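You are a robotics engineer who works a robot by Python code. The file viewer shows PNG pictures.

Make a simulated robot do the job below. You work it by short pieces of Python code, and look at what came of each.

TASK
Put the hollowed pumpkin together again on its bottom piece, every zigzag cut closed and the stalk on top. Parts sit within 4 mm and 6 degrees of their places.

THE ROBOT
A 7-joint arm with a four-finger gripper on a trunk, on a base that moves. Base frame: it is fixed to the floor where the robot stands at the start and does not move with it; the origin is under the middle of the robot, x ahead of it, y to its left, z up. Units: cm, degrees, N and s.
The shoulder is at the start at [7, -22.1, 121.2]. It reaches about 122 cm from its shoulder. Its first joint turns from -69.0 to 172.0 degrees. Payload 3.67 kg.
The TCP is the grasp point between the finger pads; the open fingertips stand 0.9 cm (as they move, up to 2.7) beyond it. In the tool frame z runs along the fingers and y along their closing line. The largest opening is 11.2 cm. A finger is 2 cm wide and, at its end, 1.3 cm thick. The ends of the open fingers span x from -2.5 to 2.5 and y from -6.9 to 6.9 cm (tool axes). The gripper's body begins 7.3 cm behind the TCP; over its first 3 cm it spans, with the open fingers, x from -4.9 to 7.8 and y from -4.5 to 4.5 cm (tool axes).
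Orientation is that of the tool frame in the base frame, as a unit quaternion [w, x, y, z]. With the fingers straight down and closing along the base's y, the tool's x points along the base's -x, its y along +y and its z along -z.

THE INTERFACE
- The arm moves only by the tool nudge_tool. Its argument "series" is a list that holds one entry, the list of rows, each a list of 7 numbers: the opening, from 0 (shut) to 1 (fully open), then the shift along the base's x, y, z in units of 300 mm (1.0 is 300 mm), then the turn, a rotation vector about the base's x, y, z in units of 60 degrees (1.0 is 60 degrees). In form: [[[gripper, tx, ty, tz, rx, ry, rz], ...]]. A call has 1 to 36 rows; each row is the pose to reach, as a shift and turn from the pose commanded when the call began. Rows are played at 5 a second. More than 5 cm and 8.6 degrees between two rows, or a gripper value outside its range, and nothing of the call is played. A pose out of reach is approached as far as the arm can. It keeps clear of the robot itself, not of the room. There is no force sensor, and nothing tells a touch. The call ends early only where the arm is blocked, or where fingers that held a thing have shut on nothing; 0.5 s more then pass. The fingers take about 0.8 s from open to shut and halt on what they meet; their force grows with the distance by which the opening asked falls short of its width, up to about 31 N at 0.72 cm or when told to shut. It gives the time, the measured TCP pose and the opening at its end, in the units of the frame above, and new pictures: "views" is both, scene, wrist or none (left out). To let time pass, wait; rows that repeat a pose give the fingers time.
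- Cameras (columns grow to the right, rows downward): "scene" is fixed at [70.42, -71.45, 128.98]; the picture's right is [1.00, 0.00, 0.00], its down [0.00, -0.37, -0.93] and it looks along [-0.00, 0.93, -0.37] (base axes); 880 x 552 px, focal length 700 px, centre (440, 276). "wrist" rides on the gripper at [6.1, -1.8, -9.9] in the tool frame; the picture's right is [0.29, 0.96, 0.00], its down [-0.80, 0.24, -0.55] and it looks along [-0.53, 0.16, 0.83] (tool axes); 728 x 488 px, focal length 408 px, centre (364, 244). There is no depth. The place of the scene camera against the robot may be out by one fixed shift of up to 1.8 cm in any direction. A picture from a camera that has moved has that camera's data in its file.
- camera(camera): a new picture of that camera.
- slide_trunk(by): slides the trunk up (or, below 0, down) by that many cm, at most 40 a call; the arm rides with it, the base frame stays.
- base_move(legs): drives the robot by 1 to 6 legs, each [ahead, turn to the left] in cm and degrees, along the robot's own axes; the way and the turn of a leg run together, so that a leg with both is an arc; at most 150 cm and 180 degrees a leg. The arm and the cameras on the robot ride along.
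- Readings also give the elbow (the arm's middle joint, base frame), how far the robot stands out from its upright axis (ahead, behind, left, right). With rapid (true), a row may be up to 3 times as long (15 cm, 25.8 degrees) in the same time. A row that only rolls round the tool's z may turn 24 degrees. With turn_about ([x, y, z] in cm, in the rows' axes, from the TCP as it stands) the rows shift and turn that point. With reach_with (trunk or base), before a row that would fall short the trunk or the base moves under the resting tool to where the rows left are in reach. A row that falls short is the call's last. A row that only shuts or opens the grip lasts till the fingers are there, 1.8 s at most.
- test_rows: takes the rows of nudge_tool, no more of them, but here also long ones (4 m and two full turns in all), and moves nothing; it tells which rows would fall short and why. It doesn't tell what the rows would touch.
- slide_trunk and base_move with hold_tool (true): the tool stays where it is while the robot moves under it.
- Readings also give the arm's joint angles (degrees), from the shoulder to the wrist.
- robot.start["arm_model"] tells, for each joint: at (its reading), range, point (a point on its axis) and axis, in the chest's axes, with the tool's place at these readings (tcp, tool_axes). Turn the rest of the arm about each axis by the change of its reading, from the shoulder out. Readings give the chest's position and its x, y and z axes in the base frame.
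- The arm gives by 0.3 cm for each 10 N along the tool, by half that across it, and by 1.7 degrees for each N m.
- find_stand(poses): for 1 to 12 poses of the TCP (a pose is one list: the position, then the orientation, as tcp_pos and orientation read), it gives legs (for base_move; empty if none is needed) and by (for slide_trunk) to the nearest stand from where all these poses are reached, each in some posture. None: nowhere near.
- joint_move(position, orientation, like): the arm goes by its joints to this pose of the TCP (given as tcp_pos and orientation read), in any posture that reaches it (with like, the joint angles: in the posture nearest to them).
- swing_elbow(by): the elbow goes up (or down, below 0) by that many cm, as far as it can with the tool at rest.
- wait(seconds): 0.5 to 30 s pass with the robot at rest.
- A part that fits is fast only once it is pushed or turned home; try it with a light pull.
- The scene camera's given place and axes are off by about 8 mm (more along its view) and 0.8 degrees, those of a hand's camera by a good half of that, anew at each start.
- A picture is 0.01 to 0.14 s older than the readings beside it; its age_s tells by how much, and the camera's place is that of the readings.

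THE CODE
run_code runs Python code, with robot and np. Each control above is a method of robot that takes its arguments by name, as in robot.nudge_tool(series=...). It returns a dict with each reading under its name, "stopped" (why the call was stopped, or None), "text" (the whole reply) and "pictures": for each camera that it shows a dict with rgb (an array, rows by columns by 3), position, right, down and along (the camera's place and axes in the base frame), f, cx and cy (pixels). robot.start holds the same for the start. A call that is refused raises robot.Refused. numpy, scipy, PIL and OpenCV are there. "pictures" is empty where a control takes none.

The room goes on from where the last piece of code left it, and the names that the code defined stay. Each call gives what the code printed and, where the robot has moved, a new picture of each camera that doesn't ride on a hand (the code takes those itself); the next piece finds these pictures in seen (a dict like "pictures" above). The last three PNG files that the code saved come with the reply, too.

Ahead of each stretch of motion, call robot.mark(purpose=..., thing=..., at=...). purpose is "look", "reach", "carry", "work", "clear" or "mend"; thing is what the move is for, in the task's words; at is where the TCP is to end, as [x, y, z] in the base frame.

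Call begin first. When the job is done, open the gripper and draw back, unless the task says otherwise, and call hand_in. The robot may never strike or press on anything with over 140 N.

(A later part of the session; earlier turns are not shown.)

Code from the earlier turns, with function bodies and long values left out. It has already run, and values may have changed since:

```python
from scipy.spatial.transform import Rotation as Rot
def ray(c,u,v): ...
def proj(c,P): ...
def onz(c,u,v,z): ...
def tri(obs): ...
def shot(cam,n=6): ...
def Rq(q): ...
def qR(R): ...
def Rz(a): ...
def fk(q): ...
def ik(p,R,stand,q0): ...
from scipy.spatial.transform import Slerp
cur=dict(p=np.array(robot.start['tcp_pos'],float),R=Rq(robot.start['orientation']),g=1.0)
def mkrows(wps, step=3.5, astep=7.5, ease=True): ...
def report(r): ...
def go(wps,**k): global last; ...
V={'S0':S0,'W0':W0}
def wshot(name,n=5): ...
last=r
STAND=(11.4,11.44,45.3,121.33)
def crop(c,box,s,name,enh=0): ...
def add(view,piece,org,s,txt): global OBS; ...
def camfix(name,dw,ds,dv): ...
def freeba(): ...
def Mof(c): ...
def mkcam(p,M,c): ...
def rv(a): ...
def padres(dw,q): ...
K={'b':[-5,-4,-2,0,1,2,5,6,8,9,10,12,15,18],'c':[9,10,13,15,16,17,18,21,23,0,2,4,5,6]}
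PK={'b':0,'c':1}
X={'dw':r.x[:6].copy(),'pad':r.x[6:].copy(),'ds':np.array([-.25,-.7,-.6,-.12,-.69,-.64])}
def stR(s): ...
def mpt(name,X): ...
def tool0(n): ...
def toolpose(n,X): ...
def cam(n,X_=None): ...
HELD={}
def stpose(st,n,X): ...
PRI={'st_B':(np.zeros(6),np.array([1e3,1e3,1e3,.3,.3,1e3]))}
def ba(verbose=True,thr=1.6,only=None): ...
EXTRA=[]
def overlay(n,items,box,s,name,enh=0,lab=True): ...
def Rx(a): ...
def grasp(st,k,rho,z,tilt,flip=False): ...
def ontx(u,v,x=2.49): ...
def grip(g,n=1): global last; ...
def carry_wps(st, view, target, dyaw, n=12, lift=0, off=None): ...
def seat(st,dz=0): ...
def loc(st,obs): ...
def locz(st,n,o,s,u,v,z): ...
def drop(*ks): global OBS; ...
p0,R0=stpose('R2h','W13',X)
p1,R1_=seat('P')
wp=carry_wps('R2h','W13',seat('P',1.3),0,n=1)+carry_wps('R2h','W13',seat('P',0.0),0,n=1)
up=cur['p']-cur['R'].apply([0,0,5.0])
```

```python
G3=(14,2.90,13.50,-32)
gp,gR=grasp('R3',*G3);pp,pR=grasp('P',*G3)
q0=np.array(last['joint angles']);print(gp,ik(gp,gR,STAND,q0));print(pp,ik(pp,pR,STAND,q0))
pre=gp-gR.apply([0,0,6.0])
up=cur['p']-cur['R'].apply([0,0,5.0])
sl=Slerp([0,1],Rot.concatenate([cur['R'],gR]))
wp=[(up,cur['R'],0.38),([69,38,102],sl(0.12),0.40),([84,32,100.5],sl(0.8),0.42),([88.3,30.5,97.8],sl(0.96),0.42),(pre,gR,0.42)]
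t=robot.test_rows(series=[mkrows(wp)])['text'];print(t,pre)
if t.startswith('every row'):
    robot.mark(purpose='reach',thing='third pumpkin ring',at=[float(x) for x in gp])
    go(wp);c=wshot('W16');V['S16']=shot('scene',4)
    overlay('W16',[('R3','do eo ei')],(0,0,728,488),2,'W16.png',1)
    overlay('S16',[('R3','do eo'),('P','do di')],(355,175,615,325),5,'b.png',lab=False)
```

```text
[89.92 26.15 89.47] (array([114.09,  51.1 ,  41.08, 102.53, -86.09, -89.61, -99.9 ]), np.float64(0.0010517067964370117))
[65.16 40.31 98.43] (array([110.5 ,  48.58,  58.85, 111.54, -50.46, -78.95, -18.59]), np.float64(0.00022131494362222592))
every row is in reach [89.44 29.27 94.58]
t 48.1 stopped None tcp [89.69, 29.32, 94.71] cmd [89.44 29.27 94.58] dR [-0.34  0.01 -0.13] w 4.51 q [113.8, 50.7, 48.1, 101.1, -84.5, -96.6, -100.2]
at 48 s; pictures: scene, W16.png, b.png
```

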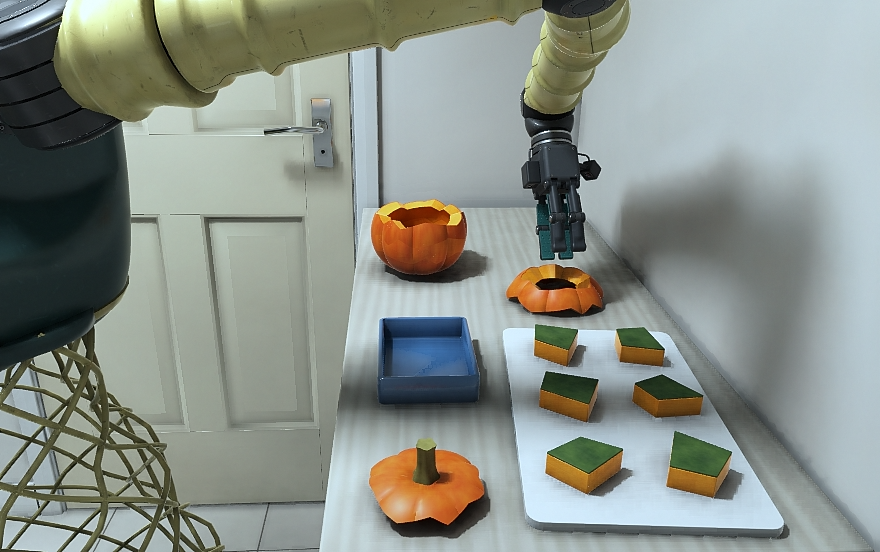

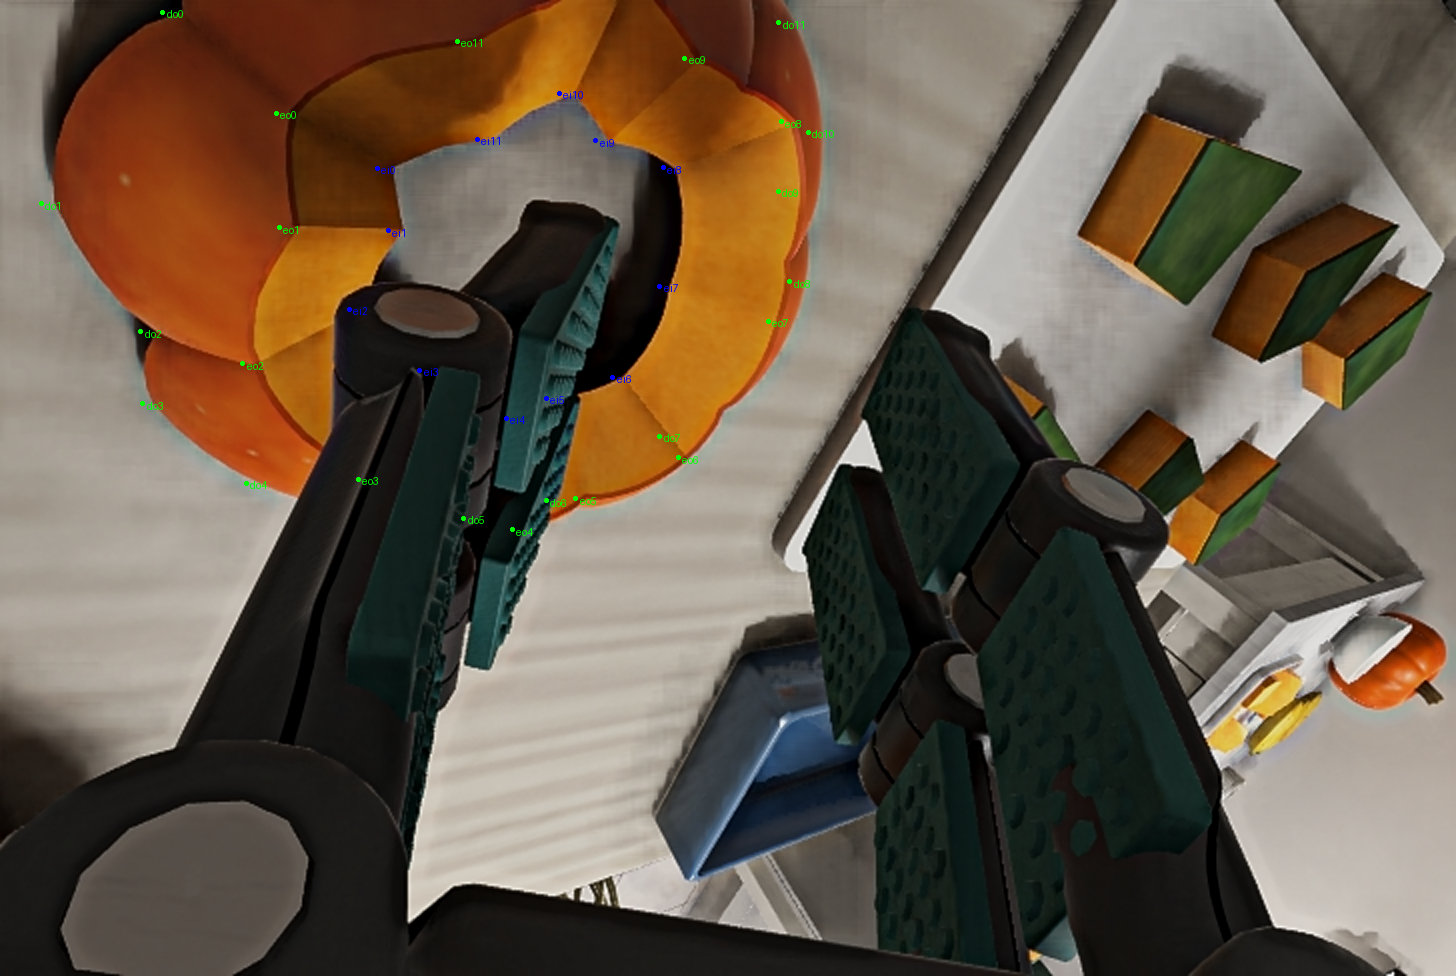

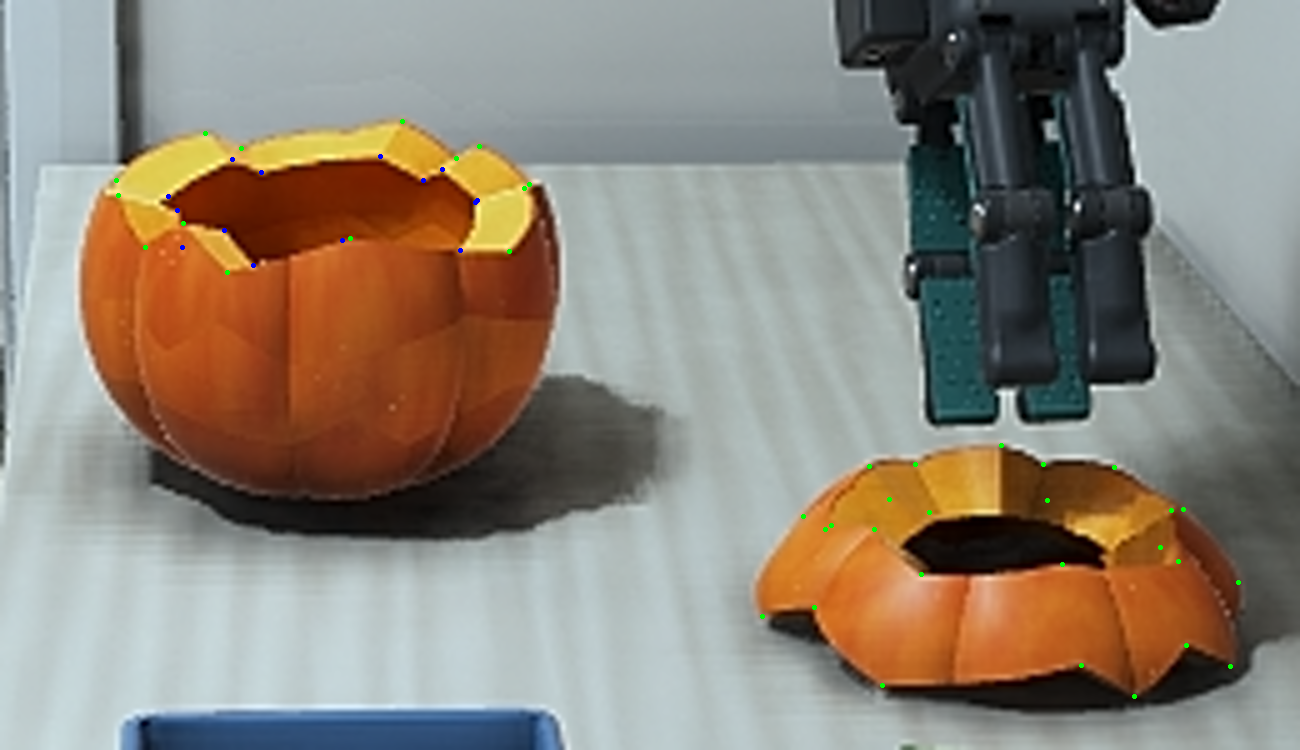

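```python
add('W16','R3',(0,0),2,'eo0 291 114;ei0 391 169;eo1 294 227;ei1 403 229;eo2 255 362;do2 153 333;ei10 574 93;ei9 611 139;eo9 700 58;ei8 678 166;eo8 795 121;ei6 624 376;eo6 688 456;ei11 492 139')
ba(only=['R3','cut_e','dw']);print(X['v_W16'])
gp,gR=grasp('R3',*G3)
tp,tR=toolpose('W16',X);e=cur['p']-tp;print(gp,e,np.degrees((cur['R']*tR.inv()).as_rotvec()))
for n in V:
    if n[0]=='W' and 'cp' in V[n]: print(n,toolpose(n,X)[0]-V[n]['cp'],np.degrees((toolpose(n,X)[1]*V[n]['cR'].inv()).as_rotvec()))
p,R=stpose('R3',None,X)
for i in range(12): print(i,gR.inv().apply(p+R.apply(mpt('ei%d'%i,X))-gp),gR.inv().apply(p+R.apply(mpt('eo%d'%i,X))-gp))
```

```text
cut_e [ 2.95 11.14  3.51 10.9   4.97 12.71  5.72 12.21  4.89 12.55  5.45 12.  ] sd 
dw [ 0.14  0.21  0.5   0.28 -0.09  0.18] sd [0.02 0.02 0.05 0.05 0.06 0.05]
st_R3 [89.5  29.05 76.08  0.36 -0.01 69.06] sd [0.04 0.05 0.07 0.18 0.15 0.09]
S15 R3 rms 0.37 []
W7 R3 rms 0.48 [('do1', array([0.6, 1.5]))]
W0 R3 rms 0.77 [('ei0', array([0.3, 2.5])), ('eo11', array([-2. ,  0.6]))]
W5 R3 rms 0.59 [('eo0', array([-0.4,  1.7]))]
W16 R3 rms 0.49 []
[-0.07  0.09 -0.1   0.04  0.08 -0.03]
[89.96 26.11 89.56] [-0.31 -0.06 -0.08] [ 0.31 -0.06  0.21]
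W1 [ 0.06  0.16 -0.01] [-0.16  0.17 -0.11]
W1b [ 0.16  0.04 -0.04] [ 0.17 -0.15  0.06]
W2 [ 0.07  0.01 -0.  ] [0.24 0.08 0.06]
W3 [0.14 0.04 0.12] [ 0.25 -0.02  0.07]
W4 [ 0.12  0.01 -0.03] [0.06 0.19 0.26]
W5 [ 0.15 -0.06  0.05] [-0.25  0.25  0.22]
W6 [0.15 0.04 0.08] [0.01 0.13 0.34]
W7 [ 0.13  0.03 -0.07] [-0.43  0.26  0.22]
W8 [ 0.04  0.1  -0.01] [ 0.18 -0.08  0.1 ]
W9 [0.17 0.11 0.05] [ 0.24 -0.02  0.05]
W10 [0.06 0.15 0.02] [0.24 0.12 0.07]
W11 [0.   0.04 0.11] [ 0.32  0.23 -0.04]
W12 [0.03 0.17 0.  ] [ 0.43  0.45 -0.16]
W13 [ 0.01 -0.    0.04] [-0.18  0.62 -0.02]
W14 [0.13 0.02 0.08] [-0.22  0.22 -0.02]
W15 [0.12 0.01 0.04] [-0.26  0.23 -0.14]
W16 [0.31 0.06 0.08] [-0.31  0.06 -0.21]
0 [ 1.76 -6.41 -0.95] [ 2.73 -7.26 -2.77]
1 [ 0.76 -6.13 -1.05] [ 1.29 -6.95 -3.41]
2 [-0.91 -6.71 -1.13] [-1.41 -7.72 -3.06]
3 [-2.09 -5.48 -0.65] [-3.52 -5.86 -2.73]
4 [-3.51 -3.83  0.66] [-5.72 -3.14 -0.45]
5 [-2.85 -3.06  0.87] [-4.72 -1.89 -0.06]
6 [-2.48 -1.73  1.98] [-4.04  0.29  1.7 ]
7 [ 0.   -1.2   2.03] [0.   1.34 1.77]
8 [ 2.48 -1.73  1.98] [4.04 0.29 1.7 ]
9 [ 2.85 -3.06  0.87] [ 4.8  -1.79 -0.18]
10 [ 3.51 -3.83  0.66] [ 5.72 -3.14 -0.45]
11 [ 2.56 -4.96 -0.32] [ 4.31 -4.99 -2.18]
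at 48 s; pictures: none, as the robot has not moved
```

```python
e=np.array([-.2,-.04,-.08])
go([(gp+e-gR.apply([0,0,3.5]),gR,0.42),(gp+e,gR,0.42)],step=1.5)
c=wshot('W17')
overlay('W17',[('R3','do eo ei')],(0,0,728,488),2,'W17.png',1)
tp,tR=toolpose('W17',X);err=gR.inv().apply(tp-gp);print(err)
if abs(err).max()<0.3:
    grip(0.0,3)
    c=wshot('W18');V['S18']=shot('scene',4)
    overlay('W18',[('R3','do eo ei')],(0,0,728,488),2,'W18.png',1)
    overlay('S18',[('R3','do eo')],(490,230,620,325),10,'b.png',lab=False)
```

```text
t 49.6 stopped None tcp [89.79, 26.11, 89.44] cmd [89.76 26.07 89.48] dR [-0.41  0.17 -0.16] w 4.51 q [111.2, 53.0, 45.8, 102.5, -88.1, -92.9, -99.6]
[-0.06  0.02  0.06]
t 50.8 stopped None tcp [89.76, 26.13, 89.48] cmd [89.76 26.07 89.48] dR [-0.52  0.2  -0.05] w 3.43 q [111.2, 52.9, 45.7, 102.5, -88.0, -92.9, -99.7]
at 51 s; pictures: scene, W17.png, W18.png, b.png
```

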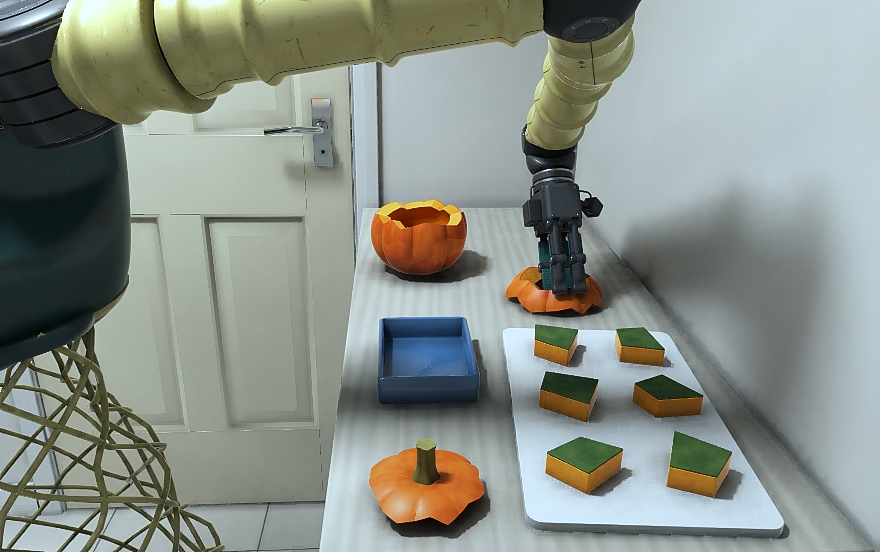

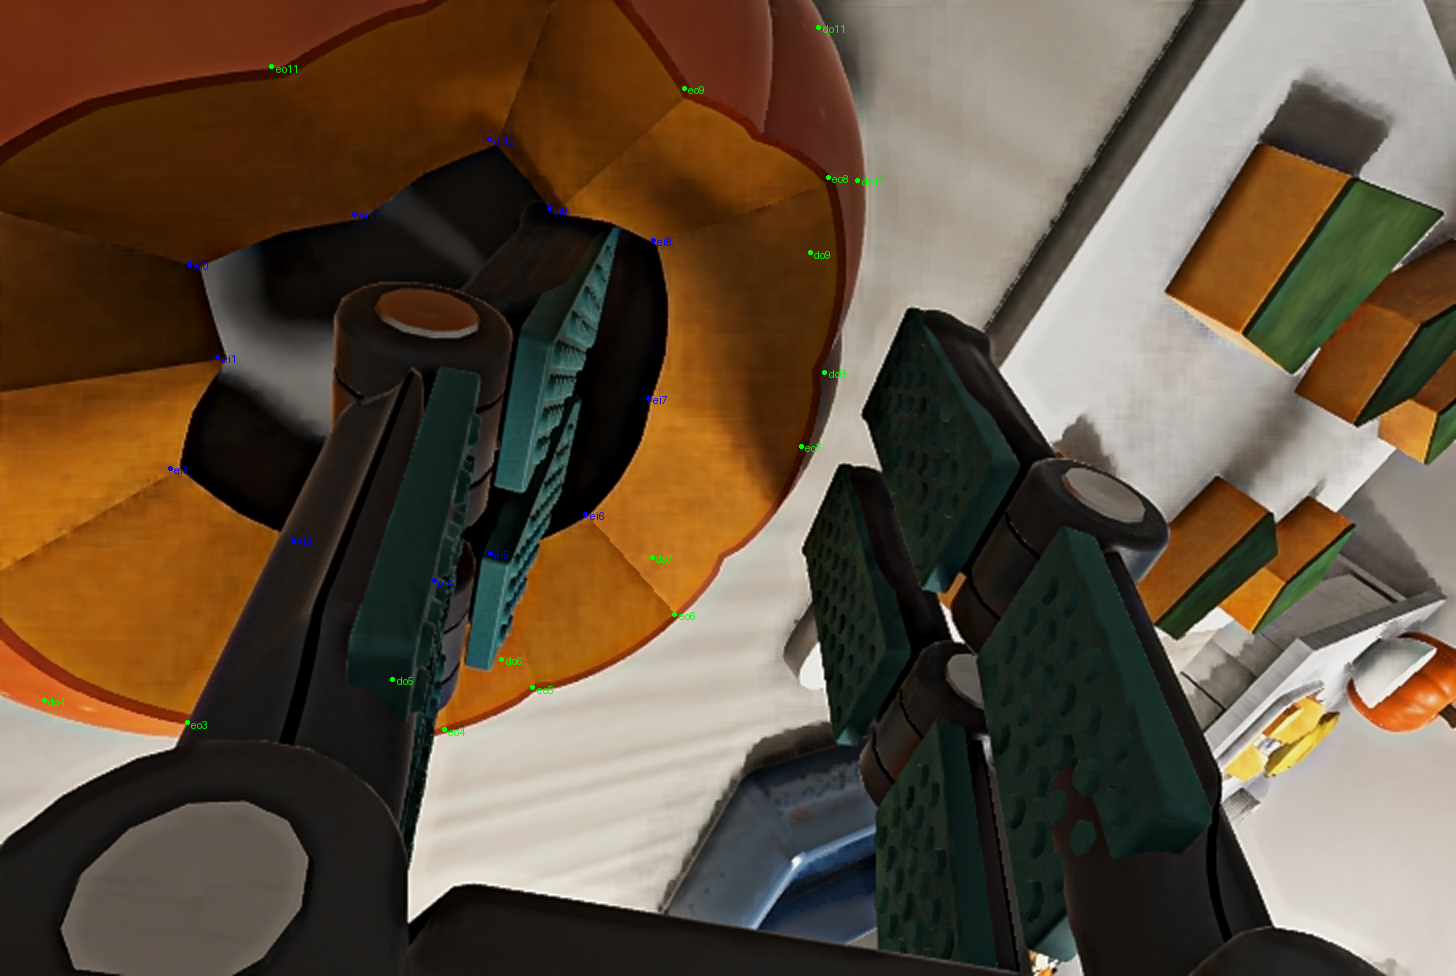

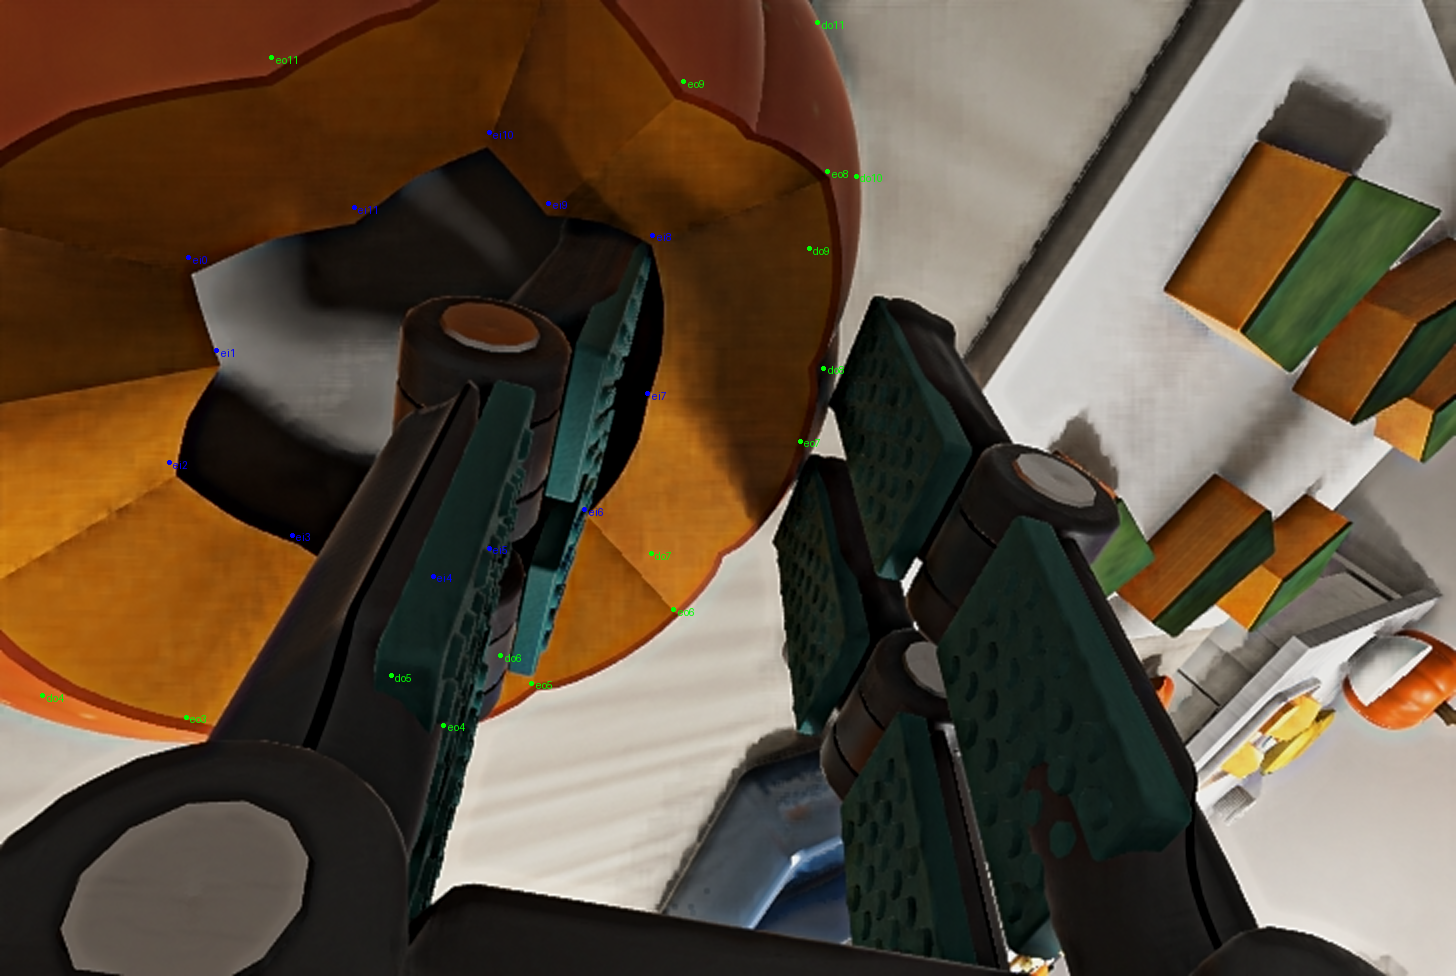

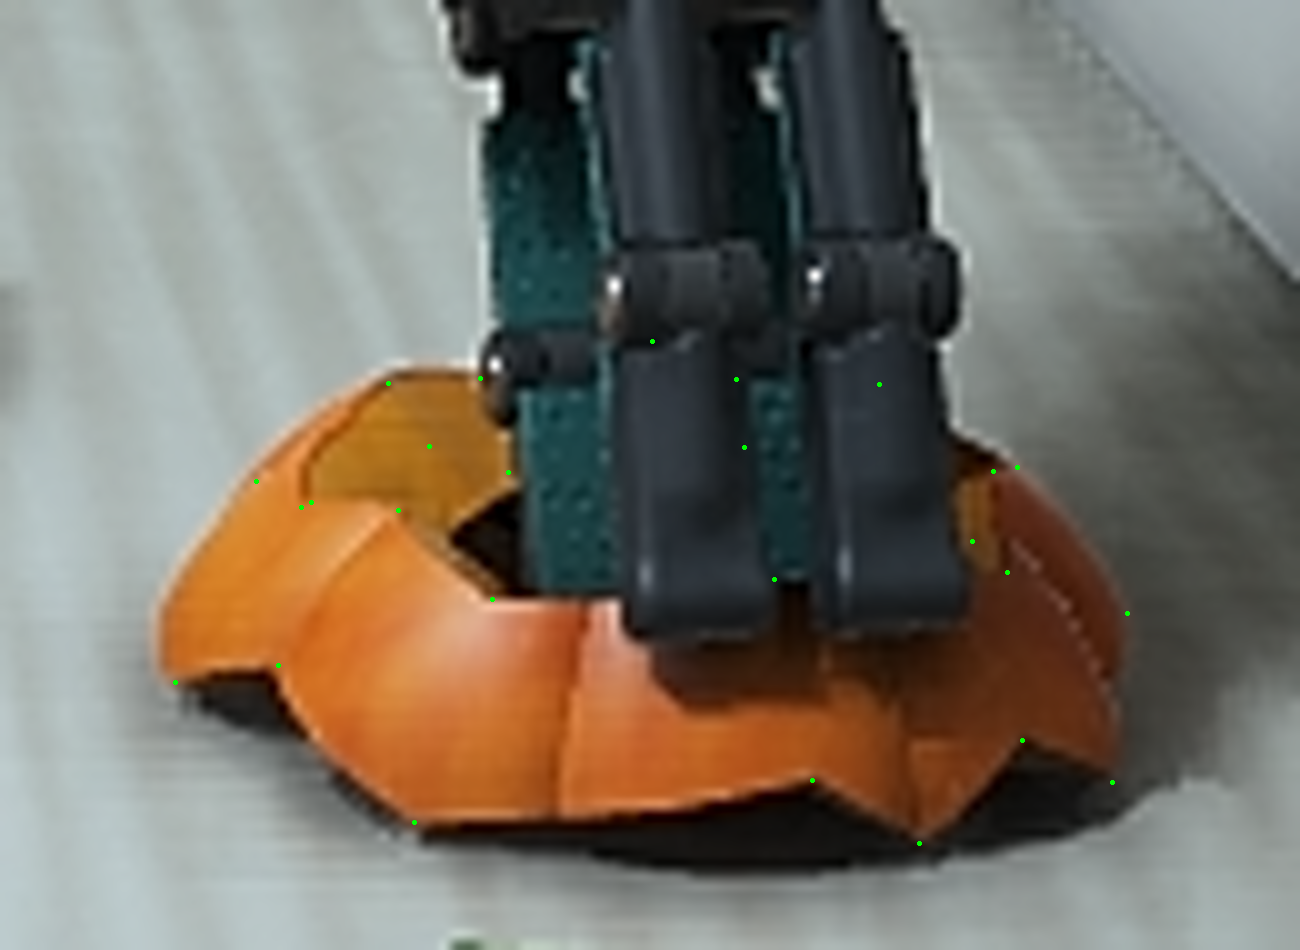

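```python
robot.mark(purpose='carry',thing='third pumpkin ring',at=[float(x) for x in pp])
HELD['R3h']=toolpose('W18',X);X['st_R3h']=X['st_R3'].copy()
go([(cur['p']+[0,0,3.0],cur['R'],0.0)],step=1.5)
c=wshot('W19');V['S19']=shot('scene',6)
overlay('W19',[('R3h','eo ei')],(0,0,728,488),2,'W19.png',1.5,lab=False)
overlay('S19',[('R3h','do eo')],(490,220,620,315),10,'b.png')
```

```text
t 51.8 stopped None tcp [89.88, 26.14, 92.52] cmd [89.76 26.07 92.48] dR [-0.42  0.28 -0.19] w 3.43 q [113.6, 53.8, 46.4, 103.4, -87.0, -95.3, -100.2]
at 52 s; pictures: scene, W19.png, b.png
```

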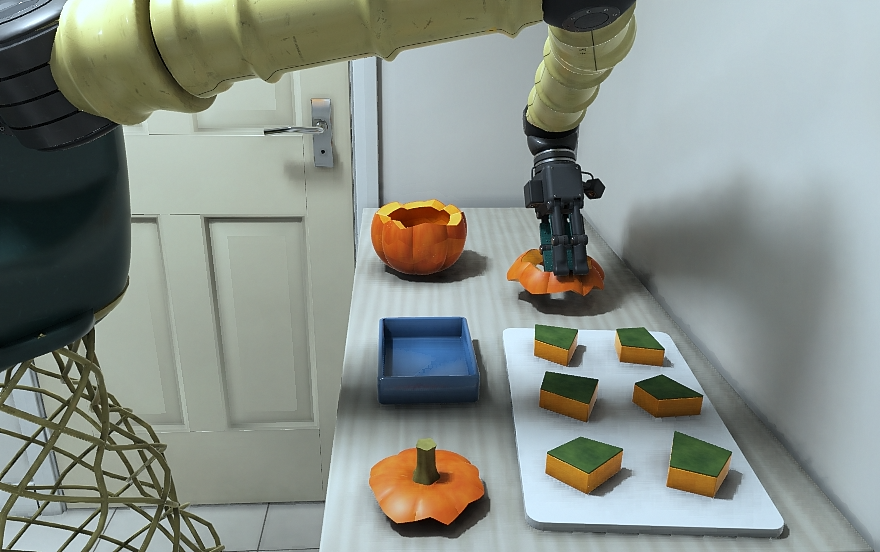

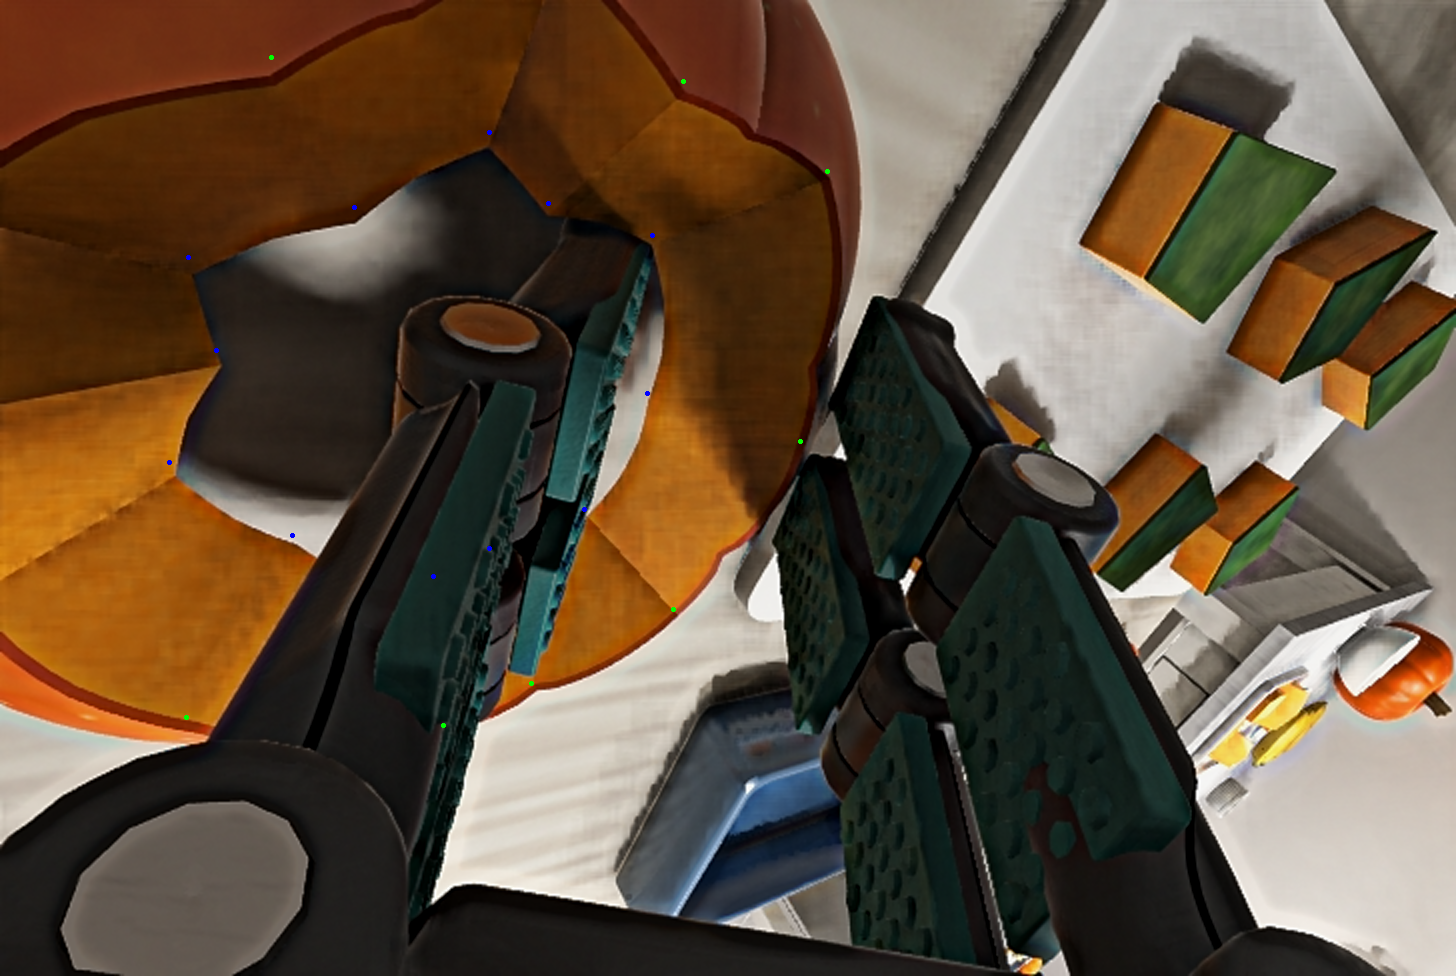

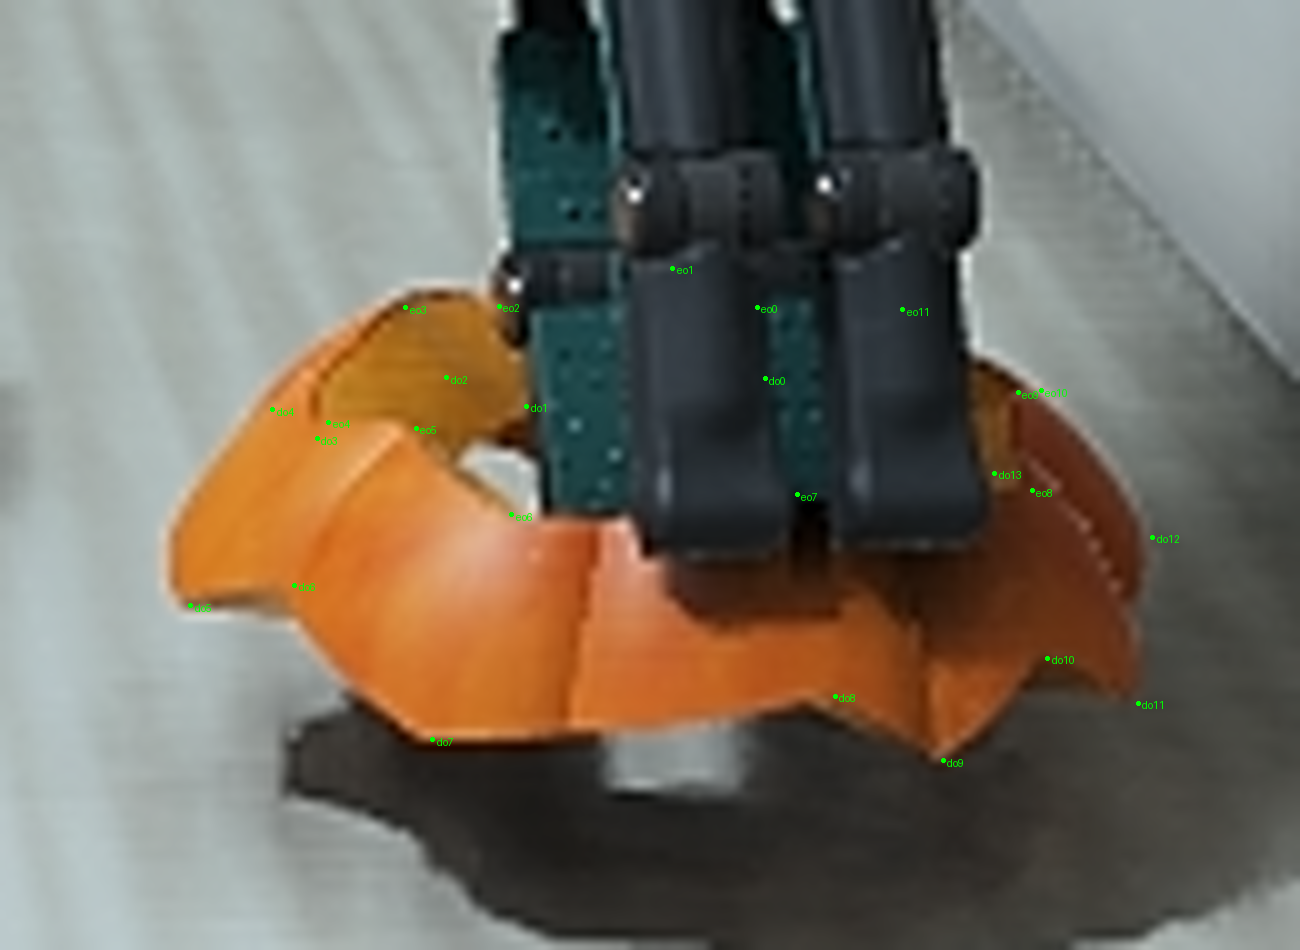

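```python
add('W19','R3h',(0,0),2,'ei0 194 274;ei1 220 366;ei2 178 477;ei11 357 222;ei10 489 148;ei9 548 215;eo9 679 94;eo11 270 77;ei8 651 244;eo8 827 180;eo6 676 614;ei6 587 516')
add('S19','R3h',(490,220),10,'do7 422 739;do9 937 760;do5 182 605;eo5 405 427;eo4 317 422;do6 285 586')
ba(only=['R3h'])
wp=carry_wps('R3h','W19',seat('P',2.2),-75.7,n=20)
dz=seat('P',2.2)[0][2]-stpose('R3h','W19',X)[0][2]
ts=np.linspace(0,1,21)[1:]
wp=[(w[0]+[0,0,-dz*t+dz*(1-(1-min(t/.4,1))**2.5)+1.0*np.sin(np.pi*t)],w[1],w[2]) for w,t in zip(wp,ts)]
t=robot.test_rows(series=[mkrows(wp,step=2.8)])['text'];print(wp[-1][0],t)
if t.startswith('every row'):
    go(wp,step=2.8)
    c=wshot('W20');V['S20']=shot('scene',6)
    overlay('W20',[('R3h','ei eo'),('P','ci bi')],(0,0,728,488),2,'W20.png',1)
    overlay('S20',[('R3h','do eo'),('P','do')],(355,160,485,265),10,'b.png',lab=False)
```

```text
st_R3h [89.32 28.97 76.09  0.25  0.2  69.63] sd [0.05 0.05 0.06 0.21 0.19 0.11]
W19 R3h rms 0.46 []
S19 R3h rms 0.14 []
[ 65.01  40.35 100.62] every row is in reach
t 54.8 stopped None tcp [65.04, 40.42, 100.67] cmd [ 65.01  40.35 100.62] dR [ 0.04  0.32 -0.12] w 3.43 q [116.9, 47.0, 53.2, 111.6, -45.7, -77.1, -20.9]
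at 55 s; pictures: scene, W20.png, b.png
```

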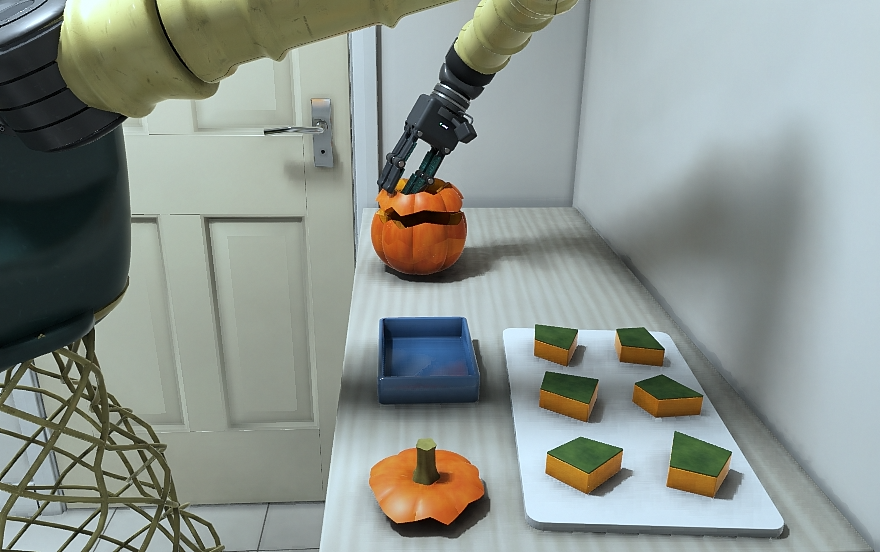

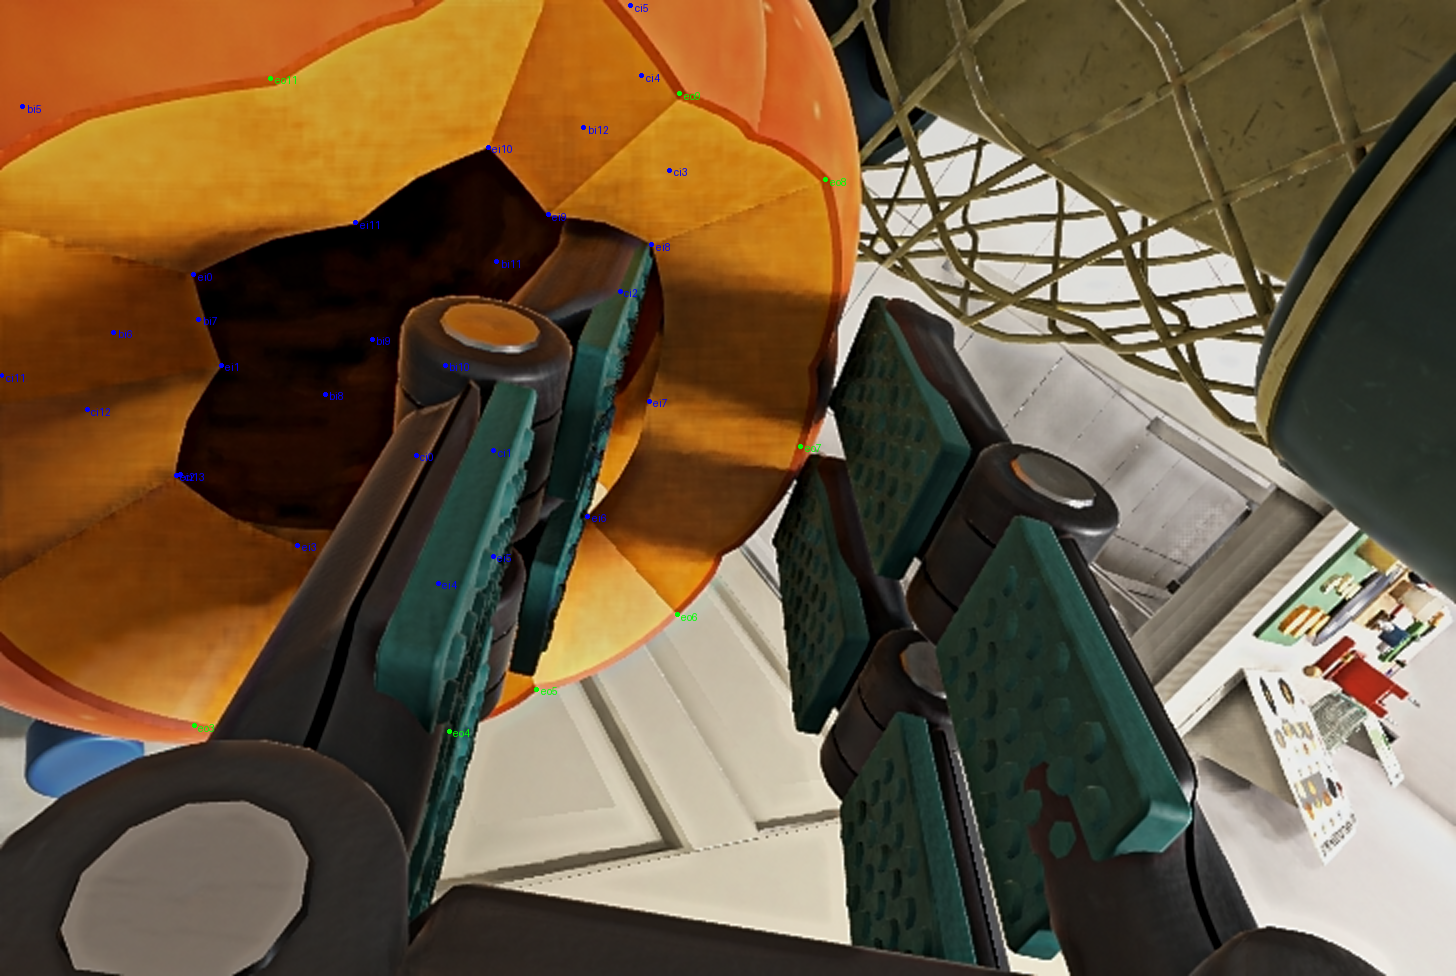

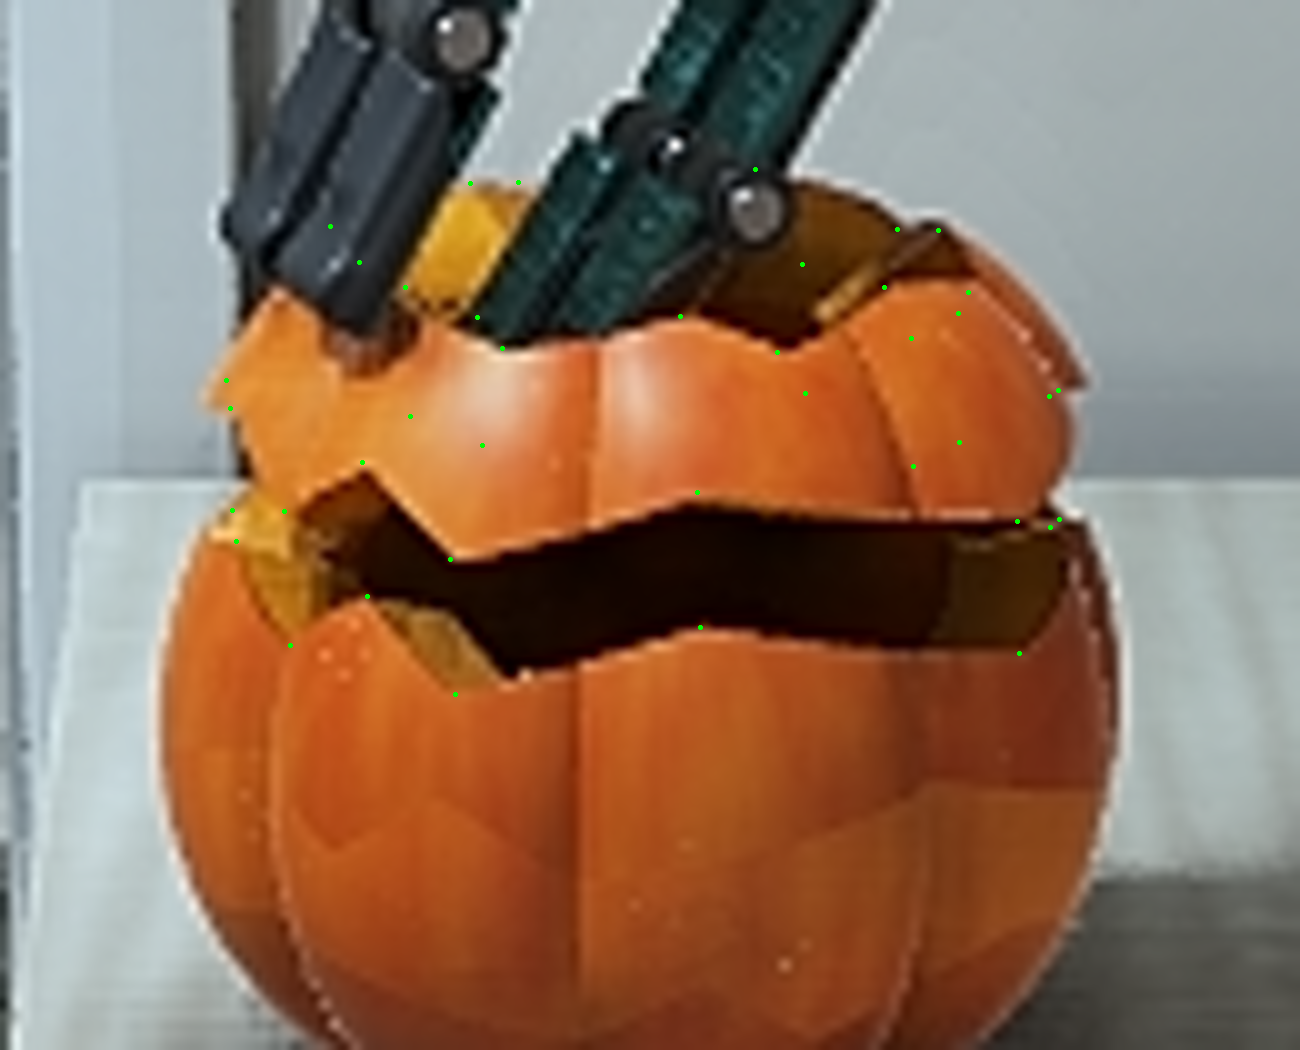

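```python
add('S20','R3h',(355,160),10,'do10 366 468;do11 455 563;do12 700 497;eo9 686 318;eo10 785 353;eo8 507 350;do13 1022 523')
add('S16','P',(355,175),5,'do11 227 272;do13 510 252;do4 402 121;do2 480 145;do9 145 247;do6 205 132')
ba(only=['R3h','P'])
p0,R0=stpose('R3h','W20',X);p1,R1_=seat('P');print(p1+R1_.apply([0,0,10])-p0-R0.apply([0,0,10]),np.degrees((R1_*R0.inv()).as_rotvec()))
wp=carry_wps('R3h','W20',seat('P',1.3),0,n=1)+carry_wps('R3h','W20',seat('P',-0.03),0,n=1)
go(wp,step=0.6)
c=wshot('W21');V['S21']=shot('scene',6)
crop(V['S21'],(355,175,485,280),10,'b.png')
X['st_L']=np.array([69.3,-16.5,74,0,0,-10.])
PRI['st_L']=(np.array([0,0,84.95-10.9,0,0,0]),np.array([1e3,1e3,.2,.5,.5,1e3]))
add('S15','L',(360,430),10,'eo8 375 935;eo9 700 870;eo10 880 950;eo11 1085 735;eo0 1243 632')
ba(only=['L'])
overlay('S21',[('L','eo')],(360,430,495,535),10,'c.png')
```

```text
st_P [67.8  41.48 85.01  0.13  0.09 -6.73] sd [0.04 0.05 0.06 0.2  0.19 0.19]
st_R3h [89.32 28.98 76.09  0.27  0.22 69.64] sd [0.04 0.05 0.06 0.2  0.18 0.11]
W13 P rms 0.38 []
S13 P rms 0.11 []
W19 R3h rms 0.46 []
S19 R3h rms 0.15 []
S20 R3h rms 0.16 []
S16 P rms 0.10 []
[ 0.01 -0.15 -2.19] [-0.47 -0.09 -0.08]
t 56.3 stopped None tcp [65.03, 40.31, 98.47] cmd [65.02 40.23 98.4 ] dR [ 0.    0.31 -0.06] w 3.43 q [115.7, 46.5, 52.0, 111.5, -46.6, -75.7, -21.1]
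st_L [ 69.9  -18.51  74.11   0.06  -0.29  -9.88] sd [0.14 0.3  0.18 0.47 0.43 0.57]
S15 L rms 0.18 []
at 56 s; pictures: scene, W21.png, b.png, c.png
```

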